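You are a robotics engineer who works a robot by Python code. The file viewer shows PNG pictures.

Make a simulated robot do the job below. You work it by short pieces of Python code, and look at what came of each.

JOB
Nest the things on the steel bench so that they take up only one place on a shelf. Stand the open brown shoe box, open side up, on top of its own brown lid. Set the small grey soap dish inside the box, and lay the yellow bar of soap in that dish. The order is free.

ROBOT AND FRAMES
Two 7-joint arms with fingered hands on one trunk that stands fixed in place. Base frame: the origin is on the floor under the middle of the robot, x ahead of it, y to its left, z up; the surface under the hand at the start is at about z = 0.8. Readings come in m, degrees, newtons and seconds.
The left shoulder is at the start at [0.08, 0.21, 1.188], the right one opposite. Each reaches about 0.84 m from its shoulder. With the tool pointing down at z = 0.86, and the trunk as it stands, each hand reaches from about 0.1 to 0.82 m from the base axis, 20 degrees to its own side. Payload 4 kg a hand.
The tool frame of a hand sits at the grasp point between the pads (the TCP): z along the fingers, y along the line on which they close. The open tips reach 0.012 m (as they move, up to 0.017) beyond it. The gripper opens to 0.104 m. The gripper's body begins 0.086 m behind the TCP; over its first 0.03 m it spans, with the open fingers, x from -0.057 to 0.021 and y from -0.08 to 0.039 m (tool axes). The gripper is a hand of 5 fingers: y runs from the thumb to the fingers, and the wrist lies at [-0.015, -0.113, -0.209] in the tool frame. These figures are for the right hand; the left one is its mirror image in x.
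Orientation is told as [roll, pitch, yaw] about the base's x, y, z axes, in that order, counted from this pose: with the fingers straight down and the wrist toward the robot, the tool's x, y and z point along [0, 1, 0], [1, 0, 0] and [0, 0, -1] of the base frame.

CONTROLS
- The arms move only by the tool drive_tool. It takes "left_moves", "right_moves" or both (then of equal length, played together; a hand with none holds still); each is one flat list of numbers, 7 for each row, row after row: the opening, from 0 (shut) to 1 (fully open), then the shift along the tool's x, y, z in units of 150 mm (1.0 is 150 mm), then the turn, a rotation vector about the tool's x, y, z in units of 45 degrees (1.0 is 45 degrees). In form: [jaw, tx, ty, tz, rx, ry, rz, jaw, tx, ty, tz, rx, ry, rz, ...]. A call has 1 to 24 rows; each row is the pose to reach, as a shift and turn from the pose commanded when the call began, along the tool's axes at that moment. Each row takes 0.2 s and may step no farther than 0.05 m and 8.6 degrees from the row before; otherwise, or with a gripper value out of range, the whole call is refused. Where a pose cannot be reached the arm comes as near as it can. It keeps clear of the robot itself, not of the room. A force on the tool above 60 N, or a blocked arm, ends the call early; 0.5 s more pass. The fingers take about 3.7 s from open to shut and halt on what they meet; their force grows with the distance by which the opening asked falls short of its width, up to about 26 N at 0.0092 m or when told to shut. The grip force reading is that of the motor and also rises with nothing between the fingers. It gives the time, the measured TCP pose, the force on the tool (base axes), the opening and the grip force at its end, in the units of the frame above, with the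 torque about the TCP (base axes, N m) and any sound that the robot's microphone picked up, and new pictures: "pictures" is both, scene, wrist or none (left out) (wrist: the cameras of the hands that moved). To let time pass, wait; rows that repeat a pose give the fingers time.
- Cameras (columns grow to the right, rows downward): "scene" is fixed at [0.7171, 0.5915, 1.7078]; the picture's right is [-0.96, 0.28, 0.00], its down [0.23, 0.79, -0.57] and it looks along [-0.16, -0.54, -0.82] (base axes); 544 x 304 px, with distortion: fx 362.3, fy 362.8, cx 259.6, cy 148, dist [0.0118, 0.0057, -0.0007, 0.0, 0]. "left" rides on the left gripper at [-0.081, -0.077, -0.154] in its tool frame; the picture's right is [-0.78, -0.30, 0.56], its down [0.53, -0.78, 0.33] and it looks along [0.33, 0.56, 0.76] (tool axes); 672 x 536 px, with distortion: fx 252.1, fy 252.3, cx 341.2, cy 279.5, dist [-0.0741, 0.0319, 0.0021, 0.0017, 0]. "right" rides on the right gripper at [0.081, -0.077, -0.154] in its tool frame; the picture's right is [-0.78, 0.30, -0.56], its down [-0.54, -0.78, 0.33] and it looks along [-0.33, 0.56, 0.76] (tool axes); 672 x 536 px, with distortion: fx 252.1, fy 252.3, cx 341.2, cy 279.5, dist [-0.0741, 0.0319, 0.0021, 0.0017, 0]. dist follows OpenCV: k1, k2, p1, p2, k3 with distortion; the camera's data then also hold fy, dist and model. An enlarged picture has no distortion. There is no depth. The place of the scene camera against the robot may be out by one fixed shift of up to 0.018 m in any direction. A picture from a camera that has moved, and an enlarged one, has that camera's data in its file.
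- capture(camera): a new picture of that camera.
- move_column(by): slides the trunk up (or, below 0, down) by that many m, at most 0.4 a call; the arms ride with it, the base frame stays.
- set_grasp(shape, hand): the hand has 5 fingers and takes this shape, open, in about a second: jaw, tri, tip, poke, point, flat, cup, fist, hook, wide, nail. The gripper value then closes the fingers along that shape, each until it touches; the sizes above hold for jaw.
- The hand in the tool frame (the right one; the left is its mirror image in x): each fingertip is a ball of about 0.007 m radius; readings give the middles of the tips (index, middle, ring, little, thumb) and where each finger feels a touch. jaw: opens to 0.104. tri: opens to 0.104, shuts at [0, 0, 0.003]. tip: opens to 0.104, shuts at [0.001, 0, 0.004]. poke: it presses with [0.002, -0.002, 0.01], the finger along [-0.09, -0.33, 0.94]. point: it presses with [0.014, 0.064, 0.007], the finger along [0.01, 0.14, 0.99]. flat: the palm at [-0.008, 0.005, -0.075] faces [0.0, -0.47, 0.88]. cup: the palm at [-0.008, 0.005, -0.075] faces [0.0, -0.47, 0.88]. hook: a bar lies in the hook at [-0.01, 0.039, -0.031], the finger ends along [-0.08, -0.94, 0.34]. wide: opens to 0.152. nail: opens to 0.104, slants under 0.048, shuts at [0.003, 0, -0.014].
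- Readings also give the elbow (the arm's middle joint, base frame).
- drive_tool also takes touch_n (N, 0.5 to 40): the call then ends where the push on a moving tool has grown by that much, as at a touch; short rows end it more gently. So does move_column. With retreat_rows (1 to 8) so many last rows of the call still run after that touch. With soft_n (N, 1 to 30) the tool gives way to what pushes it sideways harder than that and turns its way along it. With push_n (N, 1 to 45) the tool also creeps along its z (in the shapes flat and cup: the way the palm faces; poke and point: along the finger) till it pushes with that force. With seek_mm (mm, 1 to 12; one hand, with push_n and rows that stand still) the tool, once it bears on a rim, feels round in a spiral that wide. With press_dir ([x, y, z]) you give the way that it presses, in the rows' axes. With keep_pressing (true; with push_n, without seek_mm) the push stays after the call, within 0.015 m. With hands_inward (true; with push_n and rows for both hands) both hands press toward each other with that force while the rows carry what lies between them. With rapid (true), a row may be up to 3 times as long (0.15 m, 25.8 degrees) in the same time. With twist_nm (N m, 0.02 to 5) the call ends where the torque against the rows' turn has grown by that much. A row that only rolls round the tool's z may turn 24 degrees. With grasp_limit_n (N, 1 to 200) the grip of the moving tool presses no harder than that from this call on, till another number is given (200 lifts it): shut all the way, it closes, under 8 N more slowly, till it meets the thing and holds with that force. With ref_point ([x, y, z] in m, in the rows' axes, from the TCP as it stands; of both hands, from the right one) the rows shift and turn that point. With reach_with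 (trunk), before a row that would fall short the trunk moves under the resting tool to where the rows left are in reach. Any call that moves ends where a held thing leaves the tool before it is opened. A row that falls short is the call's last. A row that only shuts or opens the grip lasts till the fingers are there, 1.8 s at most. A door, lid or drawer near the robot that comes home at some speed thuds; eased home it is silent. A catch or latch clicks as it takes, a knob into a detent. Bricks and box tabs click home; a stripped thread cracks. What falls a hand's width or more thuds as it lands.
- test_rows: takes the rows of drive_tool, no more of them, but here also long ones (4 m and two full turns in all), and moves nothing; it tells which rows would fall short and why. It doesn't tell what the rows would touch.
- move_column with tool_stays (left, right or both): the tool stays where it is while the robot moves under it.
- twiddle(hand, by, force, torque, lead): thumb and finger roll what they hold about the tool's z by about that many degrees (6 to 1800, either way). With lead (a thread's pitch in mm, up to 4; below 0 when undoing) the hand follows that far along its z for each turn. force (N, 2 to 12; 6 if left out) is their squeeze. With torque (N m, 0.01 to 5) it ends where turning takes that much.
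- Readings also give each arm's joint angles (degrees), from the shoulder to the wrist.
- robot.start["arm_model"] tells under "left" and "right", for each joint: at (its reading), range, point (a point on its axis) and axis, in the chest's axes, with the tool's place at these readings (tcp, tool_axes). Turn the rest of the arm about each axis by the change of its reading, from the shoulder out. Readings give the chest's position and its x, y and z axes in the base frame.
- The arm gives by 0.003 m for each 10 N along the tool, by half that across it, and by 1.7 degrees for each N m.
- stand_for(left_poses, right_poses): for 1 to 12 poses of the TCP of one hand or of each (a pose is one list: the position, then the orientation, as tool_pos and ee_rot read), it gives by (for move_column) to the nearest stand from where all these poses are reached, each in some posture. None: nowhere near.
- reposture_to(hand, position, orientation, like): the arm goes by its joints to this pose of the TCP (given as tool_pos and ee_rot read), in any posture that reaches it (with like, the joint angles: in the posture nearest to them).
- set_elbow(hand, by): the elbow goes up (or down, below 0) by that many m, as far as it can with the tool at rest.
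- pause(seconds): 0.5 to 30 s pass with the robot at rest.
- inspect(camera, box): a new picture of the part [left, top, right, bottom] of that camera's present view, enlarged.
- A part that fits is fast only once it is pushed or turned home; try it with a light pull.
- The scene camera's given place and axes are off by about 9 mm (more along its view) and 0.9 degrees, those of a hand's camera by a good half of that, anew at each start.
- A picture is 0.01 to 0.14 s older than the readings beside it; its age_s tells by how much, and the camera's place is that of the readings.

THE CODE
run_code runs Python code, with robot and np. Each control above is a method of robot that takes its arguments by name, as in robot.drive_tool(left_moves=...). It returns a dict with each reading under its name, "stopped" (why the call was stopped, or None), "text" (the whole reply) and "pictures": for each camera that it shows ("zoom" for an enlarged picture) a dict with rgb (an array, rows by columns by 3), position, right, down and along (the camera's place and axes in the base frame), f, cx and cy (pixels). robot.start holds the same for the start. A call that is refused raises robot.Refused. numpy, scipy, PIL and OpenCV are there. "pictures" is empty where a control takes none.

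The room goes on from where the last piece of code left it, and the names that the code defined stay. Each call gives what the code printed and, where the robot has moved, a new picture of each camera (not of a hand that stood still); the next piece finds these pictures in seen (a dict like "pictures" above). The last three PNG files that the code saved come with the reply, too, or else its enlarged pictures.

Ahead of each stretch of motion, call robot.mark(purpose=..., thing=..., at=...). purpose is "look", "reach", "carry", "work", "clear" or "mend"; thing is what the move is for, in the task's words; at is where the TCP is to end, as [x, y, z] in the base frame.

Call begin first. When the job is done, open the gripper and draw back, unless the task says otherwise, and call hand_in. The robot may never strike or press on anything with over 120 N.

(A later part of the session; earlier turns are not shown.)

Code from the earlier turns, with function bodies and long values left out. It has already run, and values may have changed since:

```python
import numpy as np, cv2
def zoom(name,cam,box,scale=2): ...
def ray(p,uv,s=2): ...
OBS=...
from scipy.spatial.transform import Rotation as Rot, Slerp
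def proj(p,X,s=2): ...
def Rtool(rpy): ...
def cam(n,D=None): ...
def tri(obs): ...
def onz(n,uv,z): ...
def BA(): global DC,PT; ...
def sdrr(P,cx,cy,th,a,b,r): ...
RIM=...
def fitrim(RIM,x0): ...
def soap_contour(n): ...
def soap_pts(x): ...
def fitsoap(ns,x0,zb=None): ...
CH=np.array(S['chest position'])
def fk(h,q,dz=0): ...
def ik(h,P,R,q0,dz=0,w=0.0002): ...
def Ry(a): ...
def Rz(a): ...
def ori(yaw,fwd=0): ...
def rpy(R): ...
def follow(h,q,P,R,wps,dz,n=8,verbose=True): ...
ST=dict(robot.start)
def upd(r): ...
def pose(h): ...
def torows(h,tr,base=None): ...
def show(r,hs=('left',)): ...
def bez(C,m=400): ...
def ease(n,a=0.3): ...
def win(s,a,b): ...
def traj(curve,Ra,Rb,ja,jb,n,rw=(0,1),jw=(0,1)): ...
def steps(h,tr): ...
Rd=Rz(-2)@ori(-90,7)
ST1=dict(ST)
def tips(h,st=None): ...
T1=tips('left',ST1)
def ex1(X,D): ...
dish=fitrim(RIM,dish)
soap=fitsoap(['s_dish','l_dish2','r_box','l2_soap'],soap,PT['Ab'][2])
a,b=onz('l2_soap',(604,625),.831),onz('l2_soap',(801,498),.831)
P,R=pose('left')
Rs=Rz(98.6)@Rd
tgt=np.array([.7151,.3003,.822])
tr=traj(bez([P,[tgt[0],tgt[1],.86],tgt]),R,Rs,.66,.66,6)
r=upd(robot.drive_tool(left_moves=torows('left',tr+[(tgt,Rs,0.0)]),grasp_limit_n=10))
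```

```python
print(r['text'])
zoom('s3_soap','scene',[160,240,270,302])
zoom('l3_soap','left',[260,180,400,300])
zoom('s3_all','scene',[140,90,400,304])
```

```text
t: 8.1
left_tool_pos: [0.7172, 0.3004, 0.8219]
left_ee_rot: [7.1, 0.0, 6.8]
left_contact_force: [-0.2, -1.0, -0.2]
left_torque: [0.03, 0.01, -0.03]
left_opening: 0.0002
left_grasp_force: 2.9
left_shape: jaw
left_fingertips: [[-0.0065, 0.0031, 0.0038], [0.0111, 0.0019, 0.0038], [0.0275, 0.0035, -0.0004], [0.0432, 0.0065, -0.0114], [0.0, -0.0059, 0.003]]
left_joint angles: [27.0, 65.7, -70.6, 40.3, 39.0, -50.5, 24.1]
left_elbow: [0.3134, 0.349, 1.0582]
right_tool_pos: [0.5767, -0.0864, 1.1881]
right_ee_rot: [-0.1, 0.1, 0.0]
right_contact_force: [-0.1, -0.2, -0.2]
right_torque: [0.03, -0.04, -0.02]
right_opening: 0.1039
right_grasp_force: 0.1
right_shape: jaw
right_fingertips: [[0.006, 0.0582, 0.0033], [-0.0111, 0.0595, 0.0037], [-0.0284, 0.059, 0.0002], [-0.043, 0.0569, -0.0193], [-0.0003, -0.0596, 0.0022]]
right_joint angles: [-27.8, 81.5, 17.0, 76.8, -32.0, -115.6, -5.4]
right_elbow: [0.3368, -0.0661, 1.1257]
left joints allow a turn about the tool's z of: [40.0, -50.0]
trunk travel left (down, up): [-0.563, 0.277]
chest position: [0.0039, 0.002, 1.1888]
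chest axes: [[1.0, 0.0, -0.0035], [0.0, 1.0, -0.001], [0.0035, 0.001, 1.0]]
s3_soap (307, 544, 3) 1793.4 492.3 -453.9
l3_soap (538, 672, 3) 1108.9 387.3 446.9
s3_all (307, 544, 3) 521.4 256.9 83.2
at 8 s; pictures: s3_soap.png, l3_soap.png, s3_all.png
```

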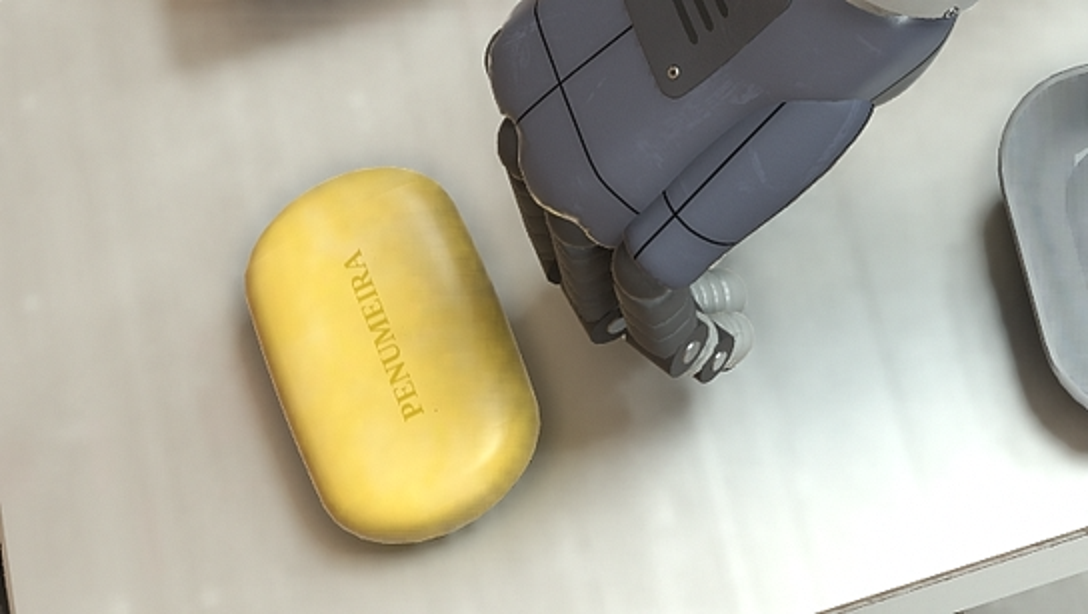

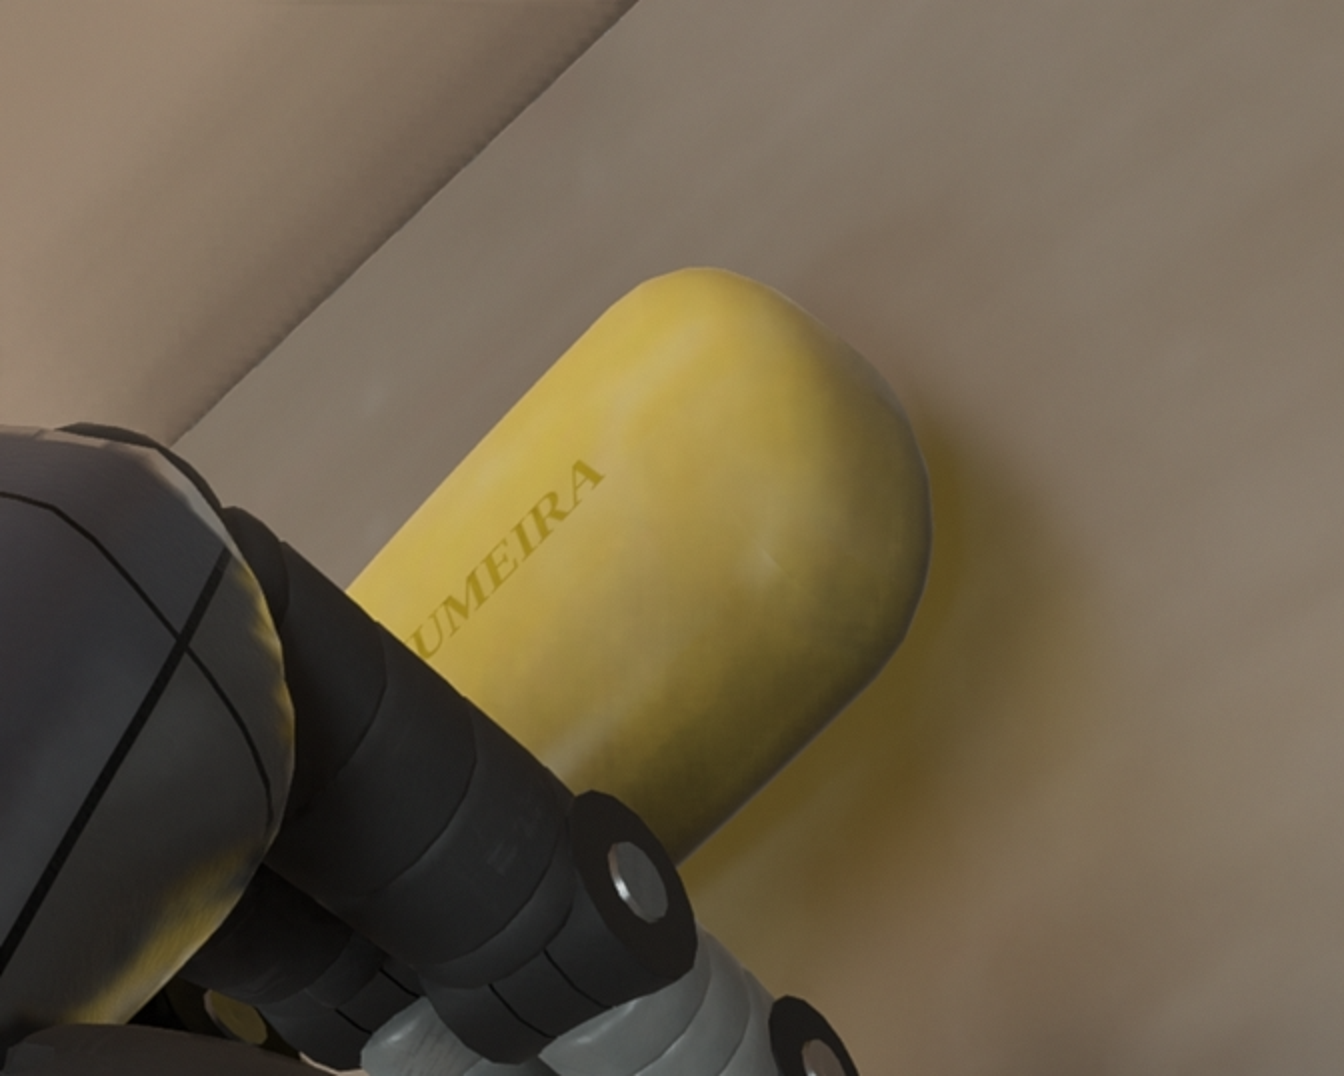

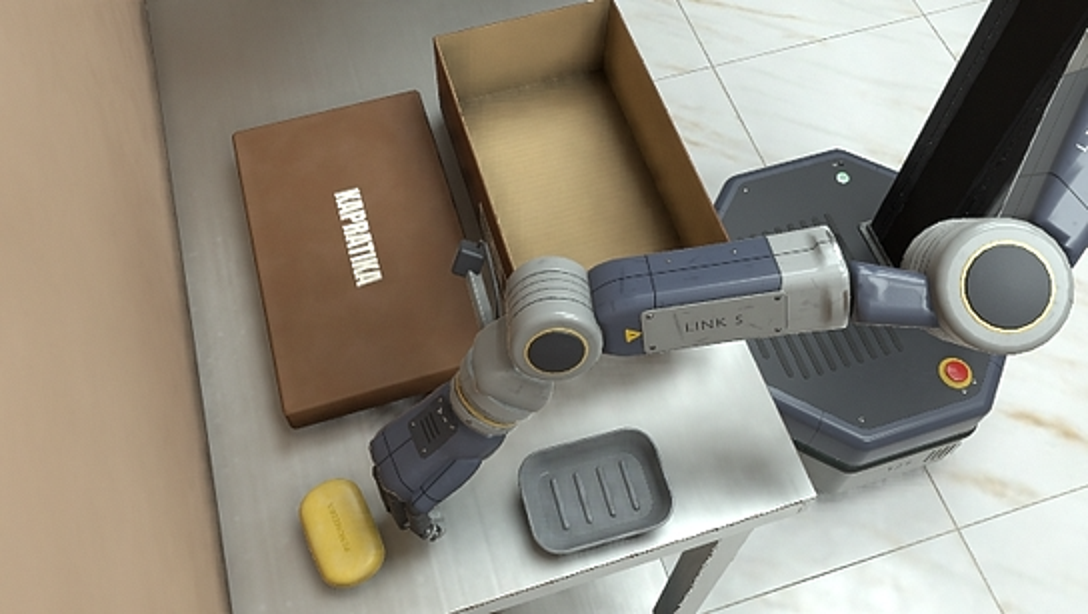

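```python
print(tri([('s3_soap',(361,250)),('l3_soap',(604,478))]),PT['soapA'])
print(onz('s3_soap',(413,417),.831),PT['soapP'])
SOAPC=[.795,.315,.82]
soapn=fitsoap(['s3_soap'],np.r_[.795,.315,soap[2:]],0.801)
print(proj(cam('s3_soap'),tips('left')),proj(cam('l3'),tips('left')),tips('left'))
print('lid E',onz('s3_all',(286,417),.837),'F',onz('s3_all',(233,132),.837),'B',onz('s3_all',(433,36),.918))
print('rib1b',onz('s3_all',(565,525),.8075))
```

```text
(array([0.7972, 0.2931, 0.8319]), [0.1, 0.1]) [0.7158 0.2842 0.8315]
[0.7933 0.3348 0.831 ] [0.713  0.3264 0.8308]
soap [0.7939 0.3188 1.7735 0.0437 0.0267 0.021  0.8321 0.0311 0.0334] 101.61240168506477 3.186091887152145 1.3262942494742136
[[673.3306 184.4253]
 [702.5925 244.6852]
 [718.1624 299.8423]
 [724.6151 345.4462]
 [715.9665 191.249 ]] [[564.5165 488.8059]
 [466.7232 557.1305]
 [356.9781 595.6131]
 [218.6492 614.7511]
 [544.0497 569.5411]] [[0.721  0.2948 0.8173]
 [0.7177 0.312  0.8195]
 [0.7175 0.3279 0.8257]
 [0.7187 0.3423 0.8386]
 [0.7113 0.3001 0.8189]]
lid E [0.8212 0.2096 0.837 ] F [ 0.8209 -0.1105  0.837 ] B [ 0.6031 -0.1063  0.918 ]
rib1b [0.6151 0.3599 0.8075]
at 8 s; pictures: none, as the robot has not moved
```

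```python
robot.mark(purpose='mend',thing='yellow bar of soap',at=[.784,.306,.858])
r=upd(robot.move_column(by=-0.13,tool_stays='left'));show(r,('left','right'))
def Rx(a): return Rot.from_euler('x',a,degrees=True).as_matrix()
Rd=Rz(-2)@ori(-90,2)
Rs=Rz(97.5)@Rd
Rs5=Rz(5.5)@Ry(-5)@Rz(-5.5)@Rs
P,R=pose('left')
tgt=np.array([.784,.3065,.858])
tr=traj(bez([P,P+[-.005,0,.055],[.74,.303,.868],tgt]),R,Rs5,.87,.87,13)
print(steps('left',tr)); print(np.array([t[0] for t in tr]))
print(robot.test_rows(left_moves=torows('left',tr+[([.784,.3065,.818],Rs5,.87)]))['text'])
follow('left',ST['left_joint angles'],P,R,[(tgt,Rs5),([.784,.3065,.818],Rs5),([.578,.343,.86],Rd),([.578,.343,.815],Rd)],ST['chest position'][2]-CH[2])
```

```text
t 10.4 stopped None chest [0.0034, 0.0014, 1.0581] {}
{'tool_pos': [0.7168, 0.3004, 0.8223], 'ee_rot': [7.0, 0.0, 6.8], 'contact_force': [-0.7, -0.1, 0.6], 'torque': [-0.01, -0.02, 0.0], 'opening': 0.0002, 'grasp_force': 3.1, 'shape': 'jaw', 'fingertips': [[-0.0065, 0.0031, 0.0038], [0.0111, 0.0019, 0.0038], [0.0275, 0.0035, -0.0004], [0.0432, 0.0065, -0.0114], [0.0, -0.0059, 0.003]], 'joint angles': [30.0, 76.7, -66.8, 49.9, 44.5, -66.2, 22.6], 'elbow': [0.3197, 0.3702, 0.9813]}
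{'tool_pos': [0.5763, -0.0861, 1.0572], 'ee_rot': [-0.1, 0.1, 0.0], 'contact_force': [0.0, -1.0, 0.7], 'torque': [0.01, 0.0, 0.02], 'opening': 0.1039, 'grasp_force': 0.0, 'shape': 'jaw', 'fingertips': [[0.006, 0.0582, 0.0033], [-0.0111, 0.0595, 0.0037], [-0.0284, 0.059, 0.0002], [-0.043, 0.0569, -0.0193], [-0.0003, -0.0596, 0.0022]], 'joint angles': [-27.7, 81.7, 16.9, 76.5, -31.9, -115.7, -5.3], 'elbow': [0.3388, -0.067, 0.9981]}
(np.float64(0.01), np.float64(0.71))
[[0.7166 0.3004 0.8243]
 [0.7163 0.3004 0.83  ]
 [0.7163 0.3005 0.8384]
 [0.7177 0.3007 0.8482]
 [0.7216 0.3011 0.8573]
 [0.7292 0.3019 0.8636]
 [0.739  0.3028 0.8656]
 [0.749  0.3036 0.8651]
 [0.7588 0.3045 0.8636]
 [0.7684 0.3052 0.8616]
 [0.7766 0.3059 0.8597]
 [0.7821 0.3063 0.8584]
 [0.784  0.3065 0.858 ]]
every row is in reach
left fingertips at the last pose, as now bent (base frame): [[0.79, 0.301, 0.812], [0.786, 0.318, 0.813], [0.786, 0.334, 0.817], [0.785, 0.349, 0.83], [0.779, 0.306, 0.813]]
[0.784  0.3065 0.858 ] [ 2. -5.  6.] q [ 19.  84. -60.  23.  53. -54.   8.] err 0.00 elbow [0.36 0.32 1.02] d 0.580
[0.784  0.3065 0.818 ] [ 2. -5.  6.] q [ 19.  80. -60.  22.  52. -50.   8.] err 0.00 elbow [0.35 0.32 1.  ] d 0.582
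[0.578 0.343 0.86 ] [  2.   0. -92.] q [  38.   81.  -50.   32.   88. -107.  -97.] err 0.00 elbow [0.3 0.4 1. ] d 0.566
[0.578 0.343 0.815] [  2.   0. -92.] q [  38.   77.  -51.   31.   87. -103. -100.] err 0.00 elbow [0.3  0.4  0.98] d 0.567
at 10 s; pictures: scene, right
```

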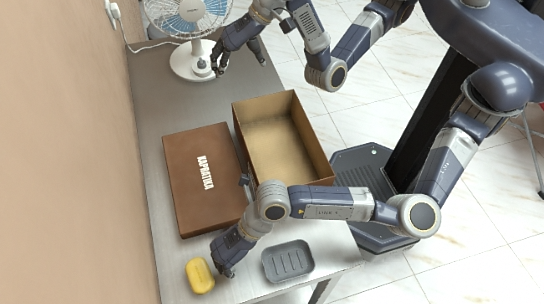

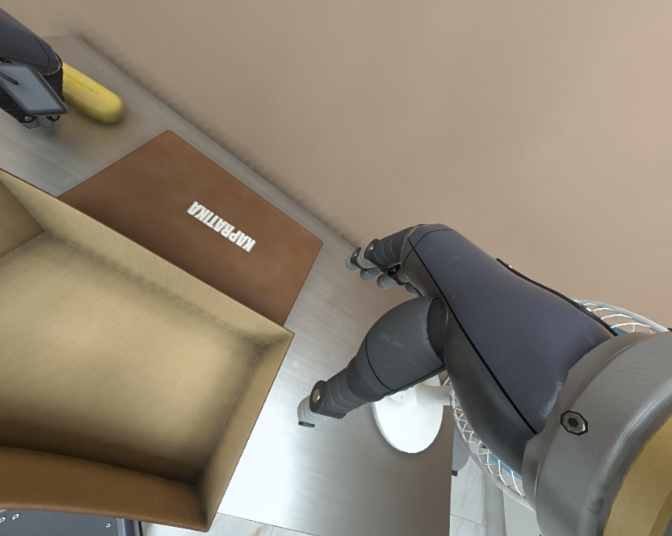

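```python
r=upd(robot.drive_tool(left_moves=torows('left',tr)));show(r)
zoom('r4','right',[0,20,240,220])
zoom('s4','scene',[160,240,270,302])
zoom('l4','left',[270,230,470,420])
print(tips('left'))
```

```text
t 13.5 stopped None chest [0.0034, 0.0013, 1.0584] {}
{'tool_pos': [0.7838, 0.3062, 0.8562], 'ee_rot': [2.0, -4.8, 5.6], 'contact_force': [0.8, -0.1, -0.3], 'torque': [-0.03, -0.01, 0.0], 'opening': 0.09, 'grasp_force': 0.1, 'shape': 'jaw', 'fingertips': [[-0.0055, 0.0523, 0.0046], [0.0108, 0.0528, 0.0045], [0.0279, 0.0531, -0.0006], [0.0424, 0.0528, -0.0172], [-0.0002, -0.0539, 0.0036]], 'joint angles': [19.5, 83.5, -58.5, 24.7, 50.6, -55.2, 8.6], 'elbow': [0.3517, 0.3238, 1.0162]}
r4 (538, 672, 3) 638.2 911.0 690.9
s4 (307, 544, 3) 1793.4 492.3 -453.9
l4 (538, 672, 3) 695.8 254.1 139.4
[[0.8366 0.306  0.8558]
 [0.8354 0.3223 0.8565]
 [0.8336 0.3391 0.8622]
 [0.8305 0.3528 0.8792]
 [0.7307 0.3009 0.8481]]
at 13 s; pictures: scene, left, r4.png, s4.png, l4.png
```

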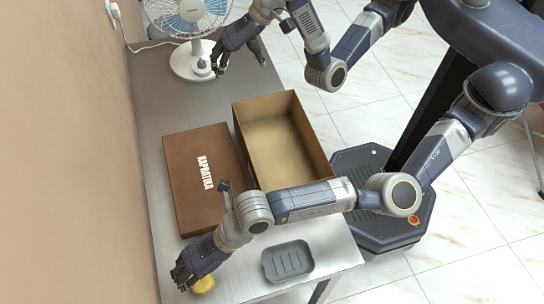

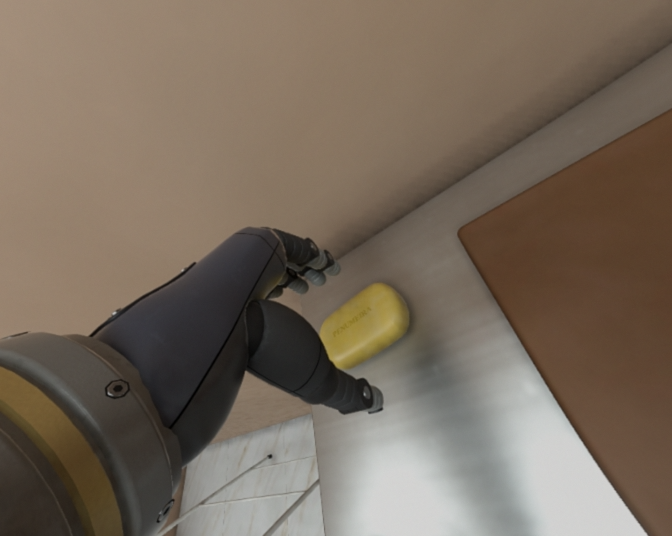

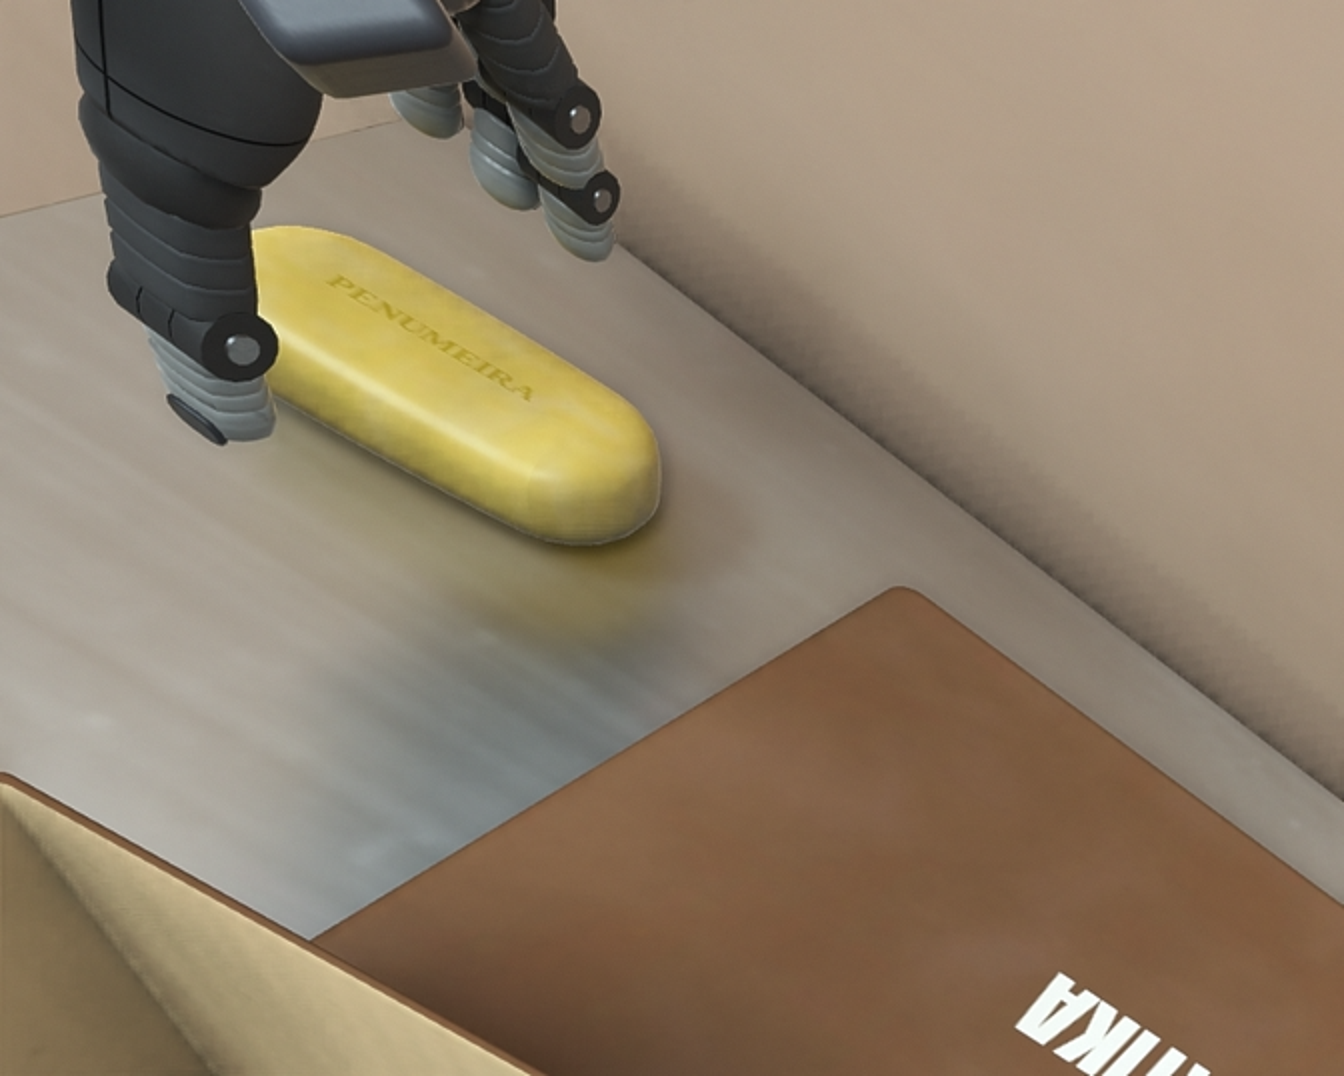

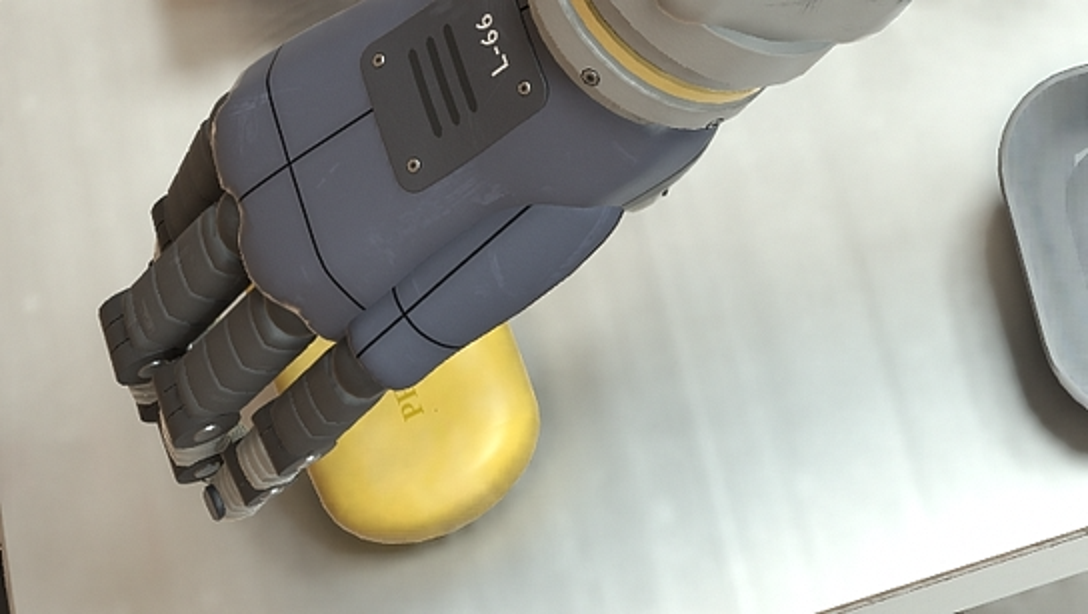

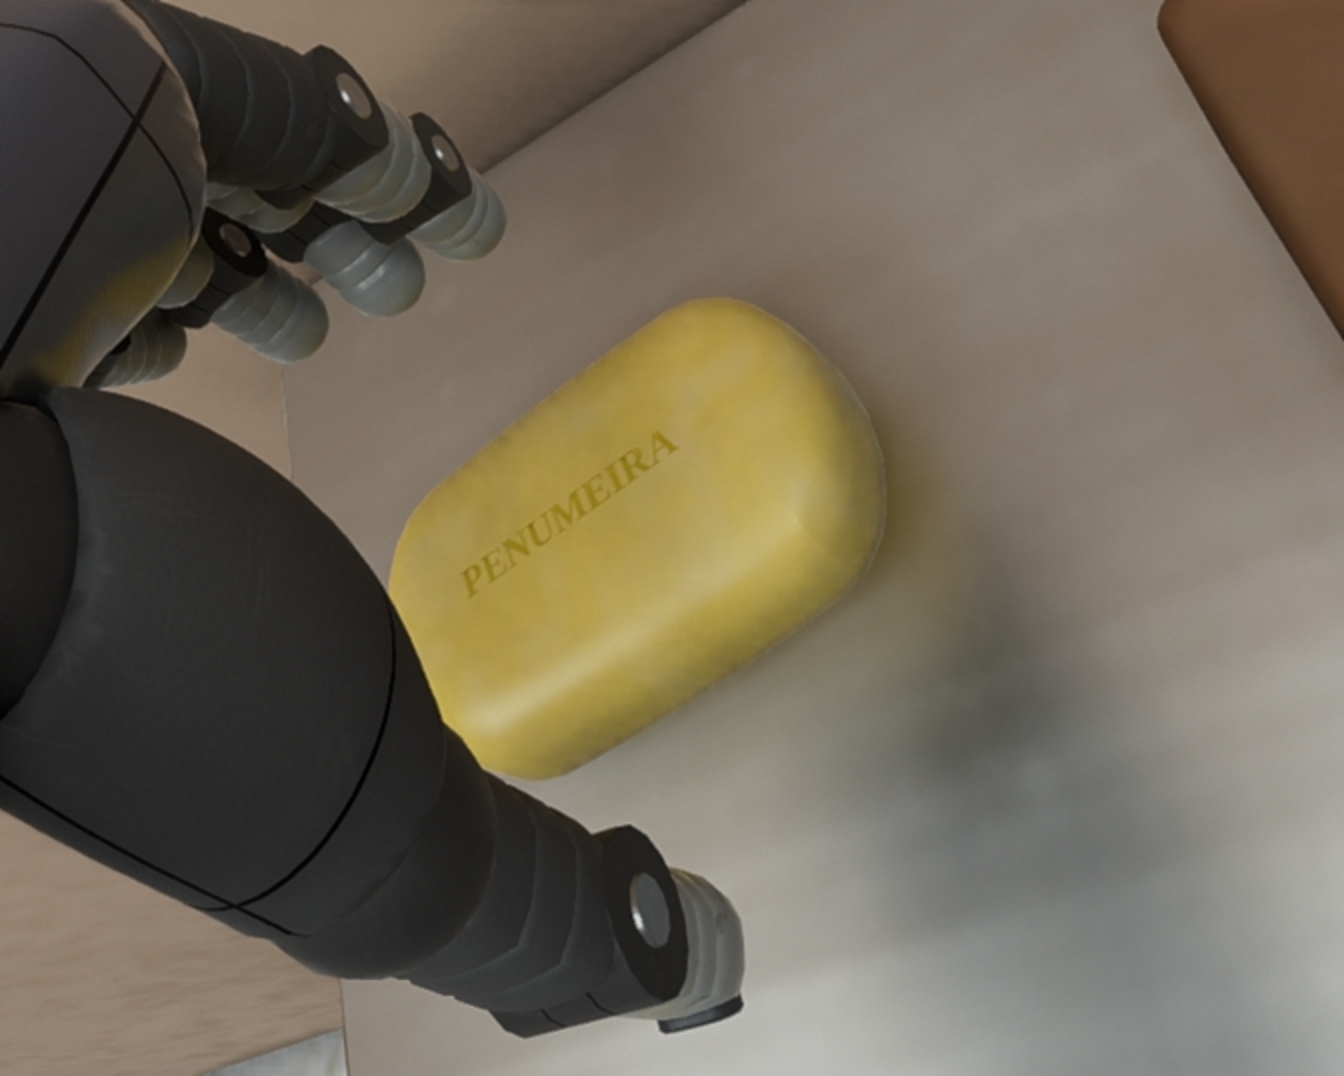

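```python
print(tri([('l4',(677,445)),('r4',(530,401)),('s3_soap',(361,250))]))
P,R=pose('left')
tgt=np.array([.785,.3075,.819])
tr=traj(bez([P,tgt]),R,Rs5,.87,.87,5)
robot.mark(purpose='mend',thing='yellow bar of soap',at=tgt.tolist())
r=upd(robot.drive_tool(left_moves=torows('left',tr),touch_n=4));show(r)
zoom('r5','right',[0,20,240,220])
zoom('l5','left',[270,230,470,420])
print(tips('left'))
```

```text
(array([0.798 , 0.2924, 0.832 ]), [0.6, 0.6, 1.0])
t 15.4 stopped None chest [0.0036, 0.0012, 1.0584] {}
{'tool_pos': [0.7877, 0.308, 0.8184], 'ee_rot': [2.0, -4.9, 5.3], 'contact_force': [0.9, -0.6, 0.5], 'torque': [0.01, -0.02, 0.03], 'opening': 0.09, 'grasp_force': 0.1, 'shape': 'jaw', 'fingertips': [[-0.0055, 0.0523, 0.0046], [0.0108, 0.0528, 0.0045], [0.0279, 0.0531, -0.0006], [0.0424, 0.0528, -0.0172], [-0.0002, -0.0539, 0.0036]], 'joint angles': [18.7, 80.2, -57.9, 22.4, 50.0, -50.6, 7.0], 'elbow': [0.3511, 0.32, 0.9974]}
r5 (538, 672, 3) 638.2 911.0 690.9
l5 (538, 672, 3) 695.8 254.1 139.4
[[0.8405 0.3075 0.8181]
 [0.8394 0.3238 0.8188]
 [0.8377 0.3406 0.8245]
 [0.8346 0.3543 0.8415]
 [0.7345 0.303  0.8102]]
at 15 s; pictures: scene, left, r5.png, l5.png
```

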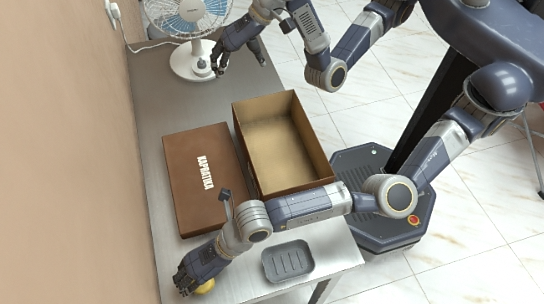

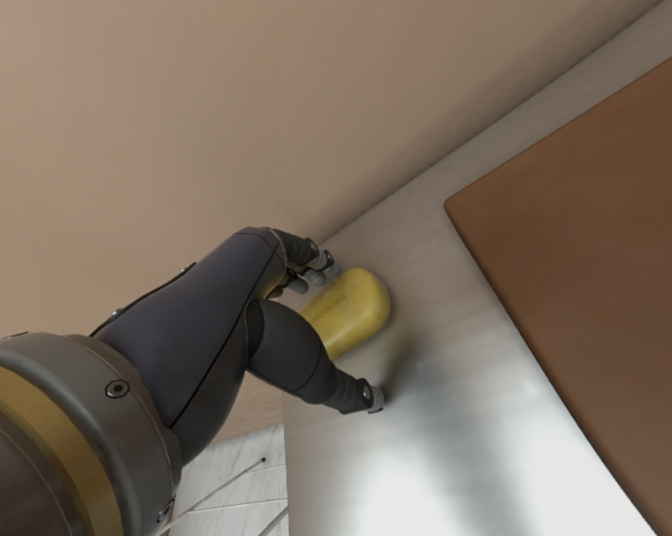

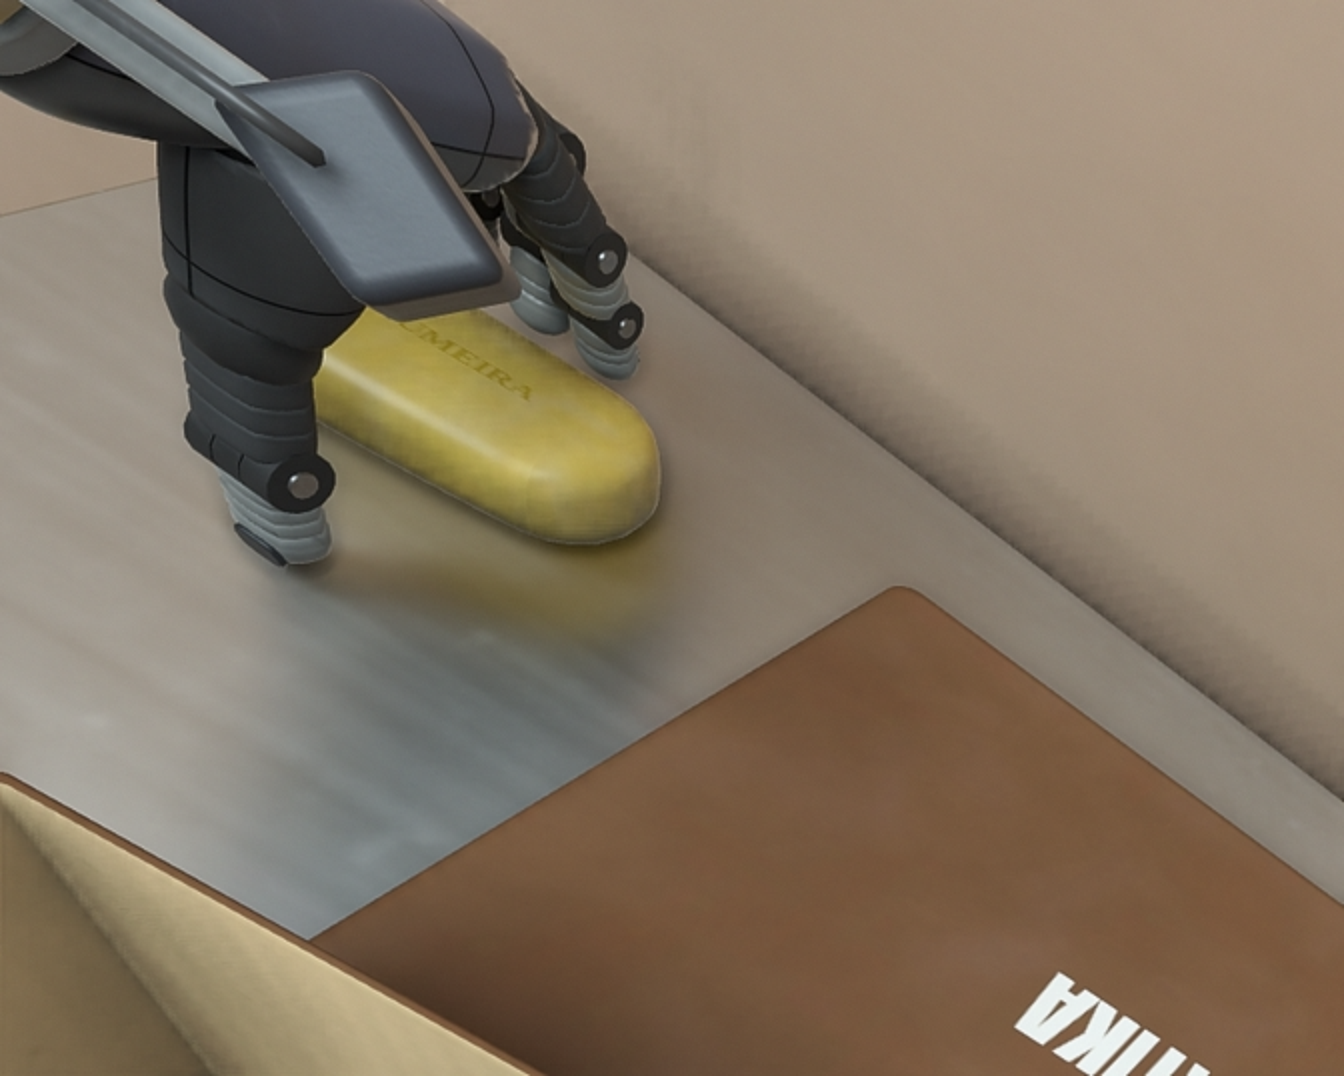

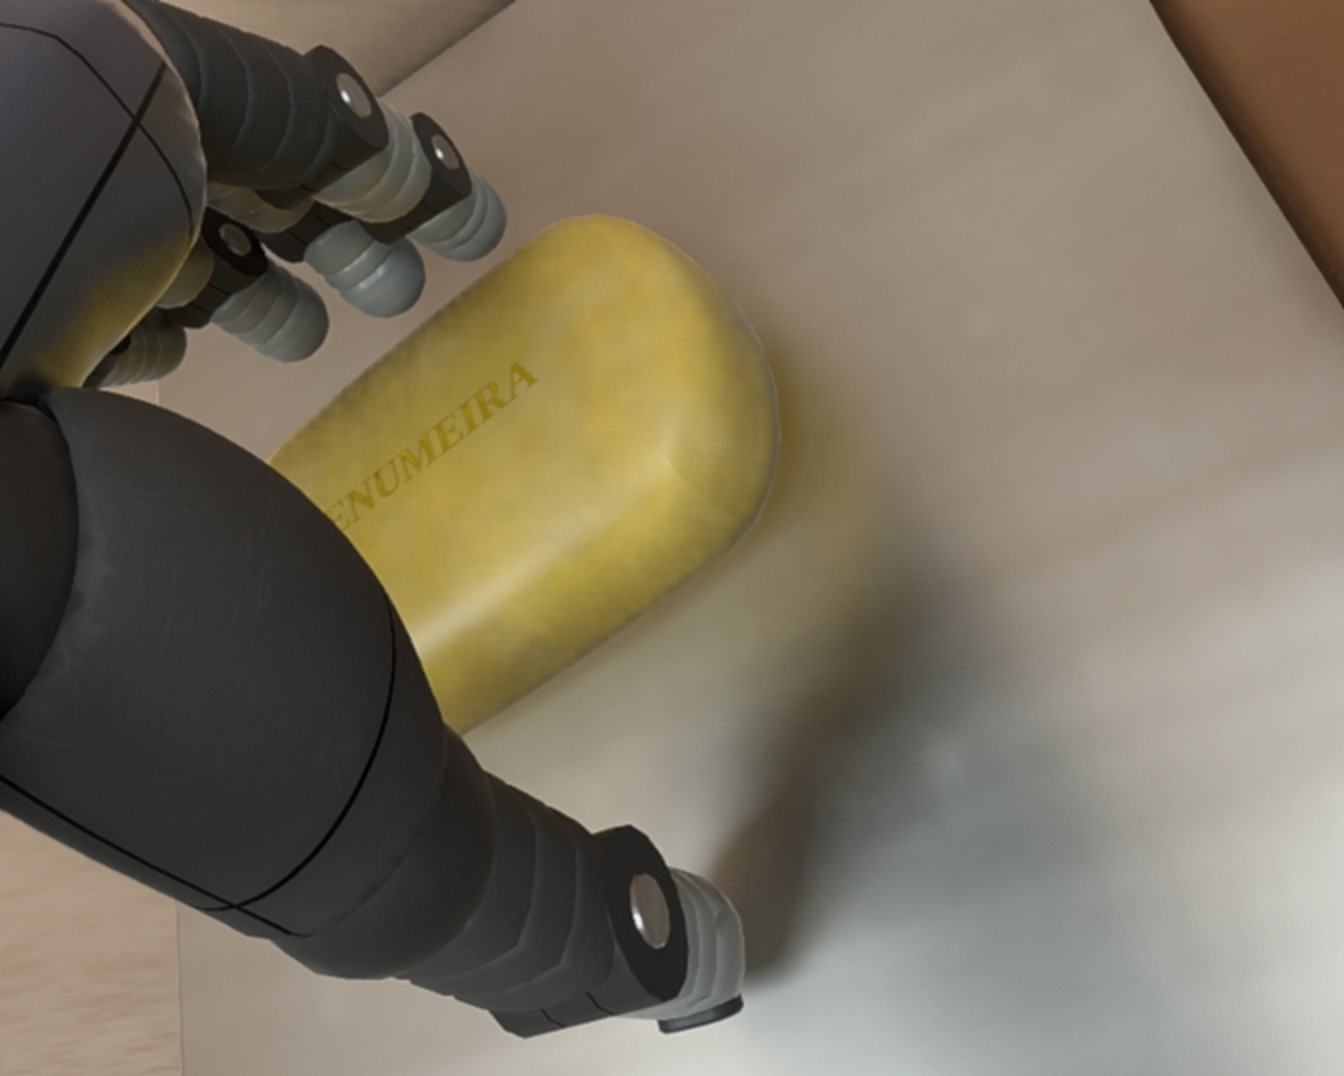

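```python
P,R=pose('left')
tgt=np.array([.769,.3062,.8195])
tr=traj(bez([P,tgt]),R,Rs,.82,.52,7)
robot.mark(purpose='mend',thing='yellow bar of soap',at=tgt.tolist())
r=upd(robot.drive_tool(left_moves=torows('left',tr+[(tgt,Rs,.42)]),grasp_limit_n=10));show(r)
zoom('r6','right',[0,20,240,220])
zoom('l6','left',[270,230,470,420])
print(tips('left'))
```

```text
t 17.8 stopped None chest [0.0035, 0.0013, 1.0584] {}
{'tool_pos': [0.7684, 0.3057, 0.8193], 'ee_rot': [2.0, -0.4, 5.6], 'contact_force': [0.9, 0.2, 0.4], 'torque': [-0.01, -0.02, -0.02], 'opening': 0.0499, 'grasp_force': 10.5, 'shape': 'jaw', 'fingertips': [[-0.0056, 0.0336, 0.0041], [0.0107, 0.0333, 0.0041], [0.0283, 0.0316, -0.0003], [0.0433, 0.0301, -0.0126], [-0.0008, -0.0321, 0.0034]], 'touch': [[-0.0059, 0.0283, 0.0039], [0.0097, 0.0285, 0.0042], [0.027, 0.0264, 0.0], None, [-0.0001, -0.0264, 0.0032]], 'joint angles': [19.6, 80.8, -57.9, 24.7, 50.1, -57.2, 7.9], 'elbow': [0.3501, 0.3253, 0.9993]}
r6 (538, 672, 3) 638.2 911.0 690.9
l6 (538, 672, 3) 695.8 254.1 139.4
[[0.8024 0.3036 0.8152]
 [0.8005 0.3197 0.8158]
 [0.7971 0.3369 0.8208]
 [0.7941 0.3513 0.8336]
 [0.7365 0.3019 0.8157]]
at 18 s; pictures: scene, left, r6.png, l6.png
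```

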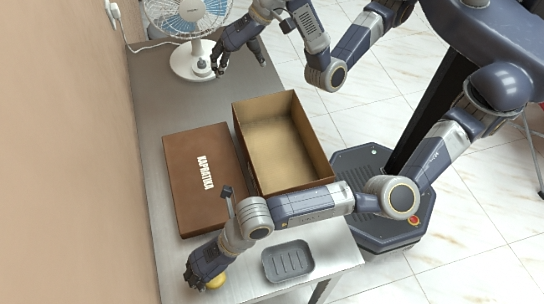

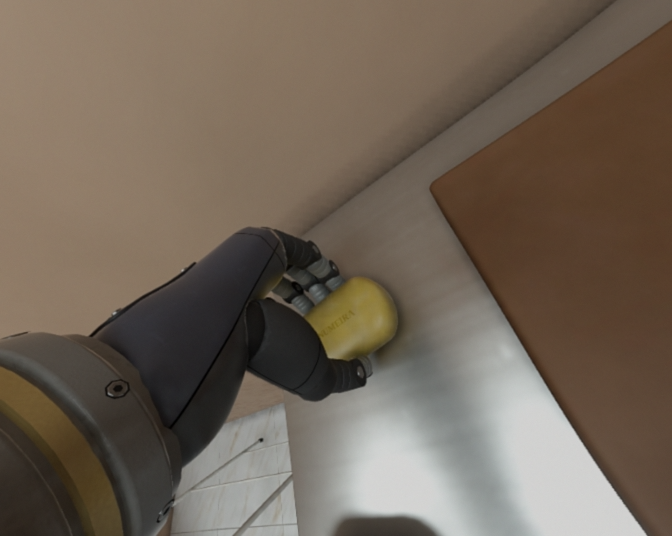

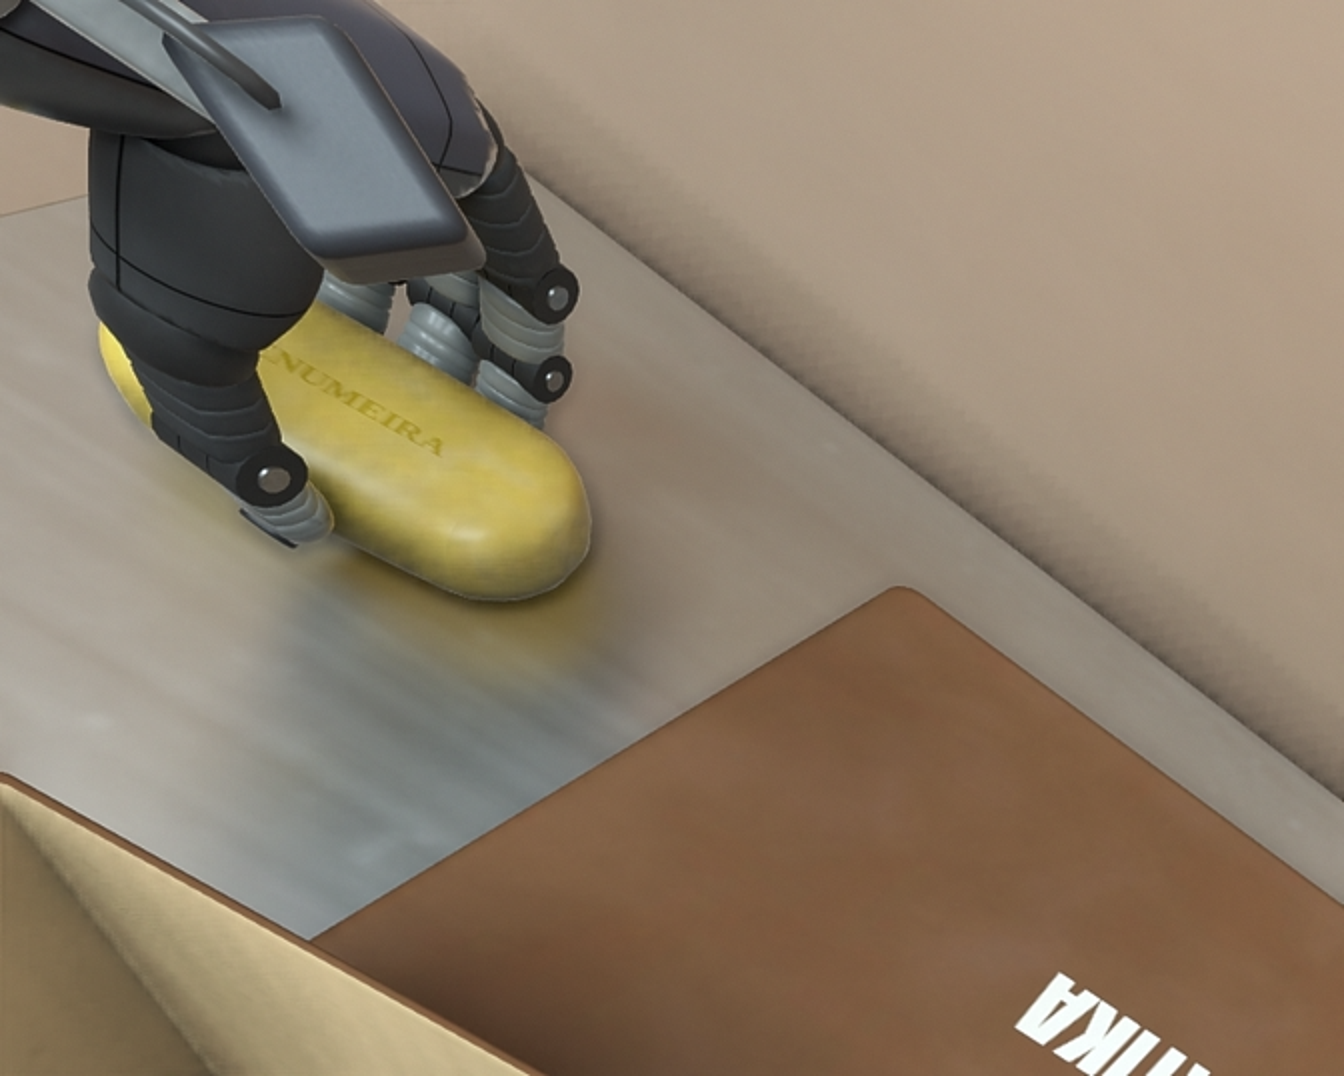

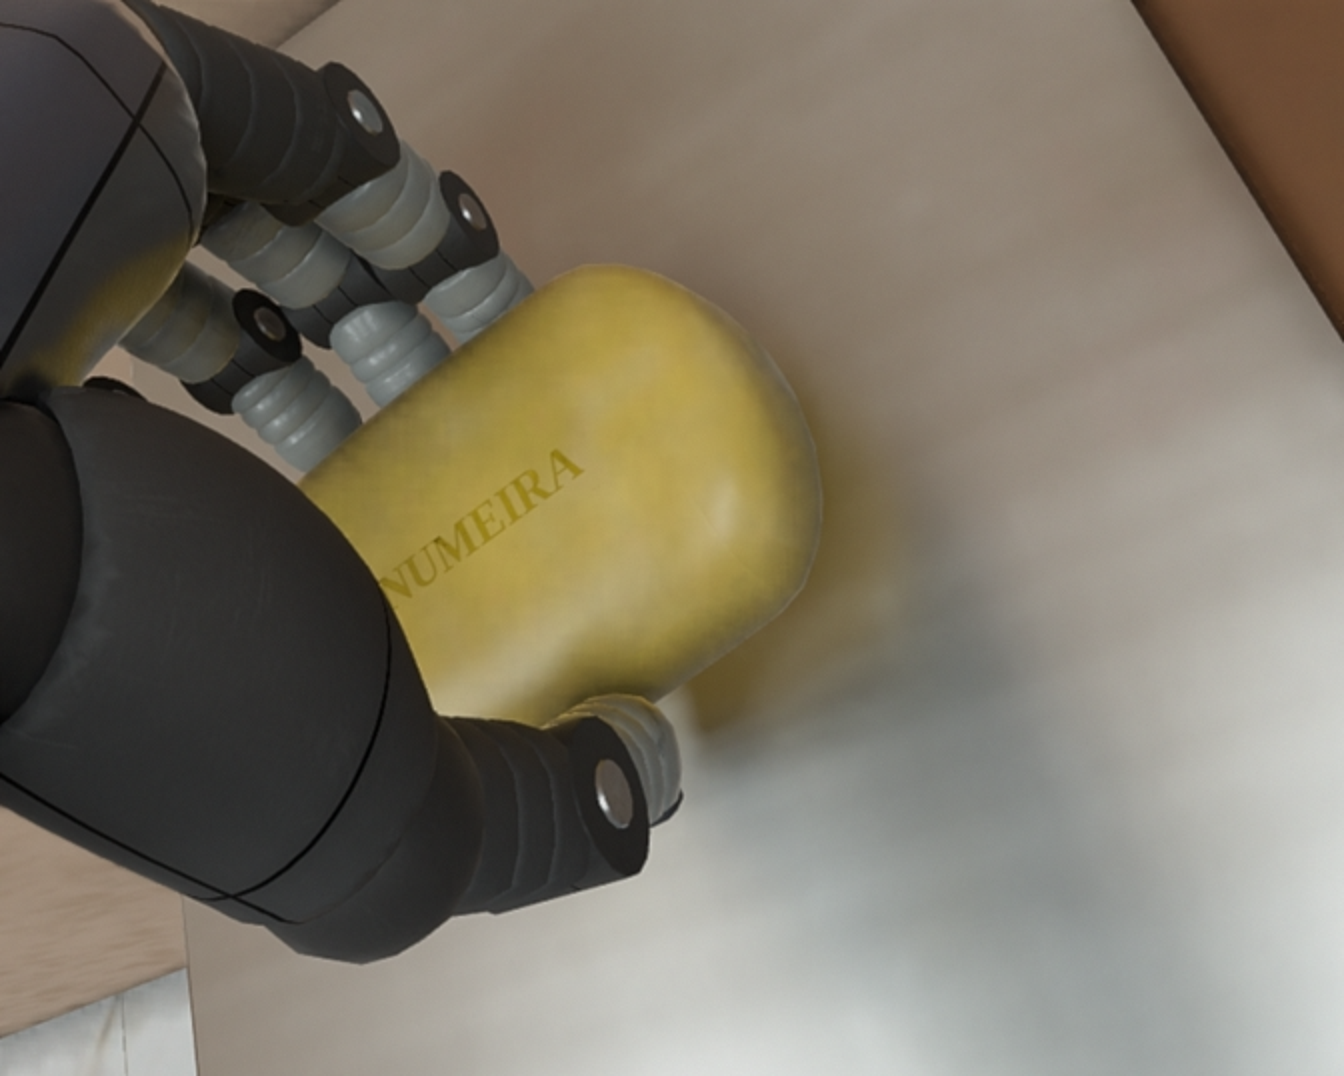

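```python
a,b=onz('l6',(583,470),.8315),onz('l6',(398,606),.8315); th=np.degrees(np.arctan2(*(b-a)[[1,0]])); print(a,b,th,tri([('l6',(583,470)),('r6',(441,457))]))
sc=a+Rz(th-97)@(np.array([.7145,.3052,.816])-PT['soapA'])
P,R=pose('left'); soap_t=R.T@(sc-P); print(sc,soap_t)
DISH=np.array([.5827,.3431,.8235])
tgt=np.array([DISH[0],DISH[1],.846])-Rd@np.array([soap_t[0],0.0004,soap_t[2]])
tr=traj(bez([P,P+[-.005,0,.075],[tgt[0]+.01,tgt[1],.90],tgt]),R,Rd,.42,.42,20,rw=(0.06,1))
print(tgt,steps('left',tr))
dz=ST['chest position'][2]-CH[2]
print([round(float(np.linalg.norm(p+r_@[.015,-.113,-.209]-[.08,.21,1.188+dz])),3) for p,r_,j in tr],[round(float(p[2]),3) for p,r_,j in tr])
t=robot.test_rows(left_moves=torows('left',tr))['text'];print(t)
if t.startswith('every row') and steps('left',tr)[1]<8.5:
    robot.mark(purpose='carry',thing='yellow bar of soap',at=[tgt[0],tgt[1],.828])
    r=upd(robot.drive_tool(left_moves=torows('left',tr)));show(r)
    zoom('l7','left',[250,220,470,440])
    zoom('s7','scene',[230,220,350,290])
```

```text
[0.7661 0.2886 0.8315] [0.7608 0.3201 0.8315] 99.66027538440088 (array([0.7657, 0.2878, 0.8327]), [0.1, 0.1])
[0.7638 0.3095 0.816 ] [ 0.0041 -0.0042  0.0034]
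[0.5785 0.3436 0.8492] (np.float64(0.015), np.float64(8.29))
[0.582, 0.58, 0.578, 0.573, 0.566, 0.56, 0.555, 0.552, 0.551, 0.553, 0.556, 0.559, 0.563, 0.565, 0.567, 0.566, 0.566, 0.566, 0.566, 0.566] [0.821, 0.827, 0.836, 0.846, 0.855, 0.864, 0.87, 0.875, 0.878, 0.881, 0.882, 0.882, 0.881, 0.879, 0.876, 0.87, 0.863, 0.856, 0.851, 0.849]
every row is in reach
left fingertips at the last pose, as now bent (base frame): [[0.57, 0.311, 0.846], [0.587, 0.311, 0.847], [0.604, 0.311, 0.851], [0.619, 0.313, 0.864], [0.578, 0.376, 0.847]]
t 22.1 stopped None chest [0.0032, 0.0017, 1.0576] {}
{'tool_pos': [0.5777, 0.3434, 0.8506], 'ee_rot': [1.9, -0.1, -91.8], 'contact_force': [0.3, -0.2, -0.2], 'torque': [-0.02, 0.0, 0.02], 'opening': 0.0499, 'grasp_force': 10.2, 'shape': 'jaw', 'fingertips': [[-0.0056, 0.0336, 0.0041], [0.0107, 0.0333, 0.0041], [0.0283, 0.0316, -0.0003], [0.0435, 0.0294, -0.0115], [0.0001, -0.0312, 0.0027]], 'touch': [[-0.0059, 0.0292, 0.004], [0.0111, 0.0281, 0.0041], [0.0273, 0.026, 0.0013], None, [0.0006, -0.0276, 0.0034]], 'joint angles': [38.9, 79.3, -49.5, 34.1, 87.7, -106.6, -95.8], 'elbow': [0.2985, 0.4026, 0.9883]}
l7 (538, 672, 3) 599.4 290.2 144.7
s7 (307, 544, 3) 1594.8 138.3 -316.5
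at 22 s; pictures: scene, left, l7.png, s7.png
```

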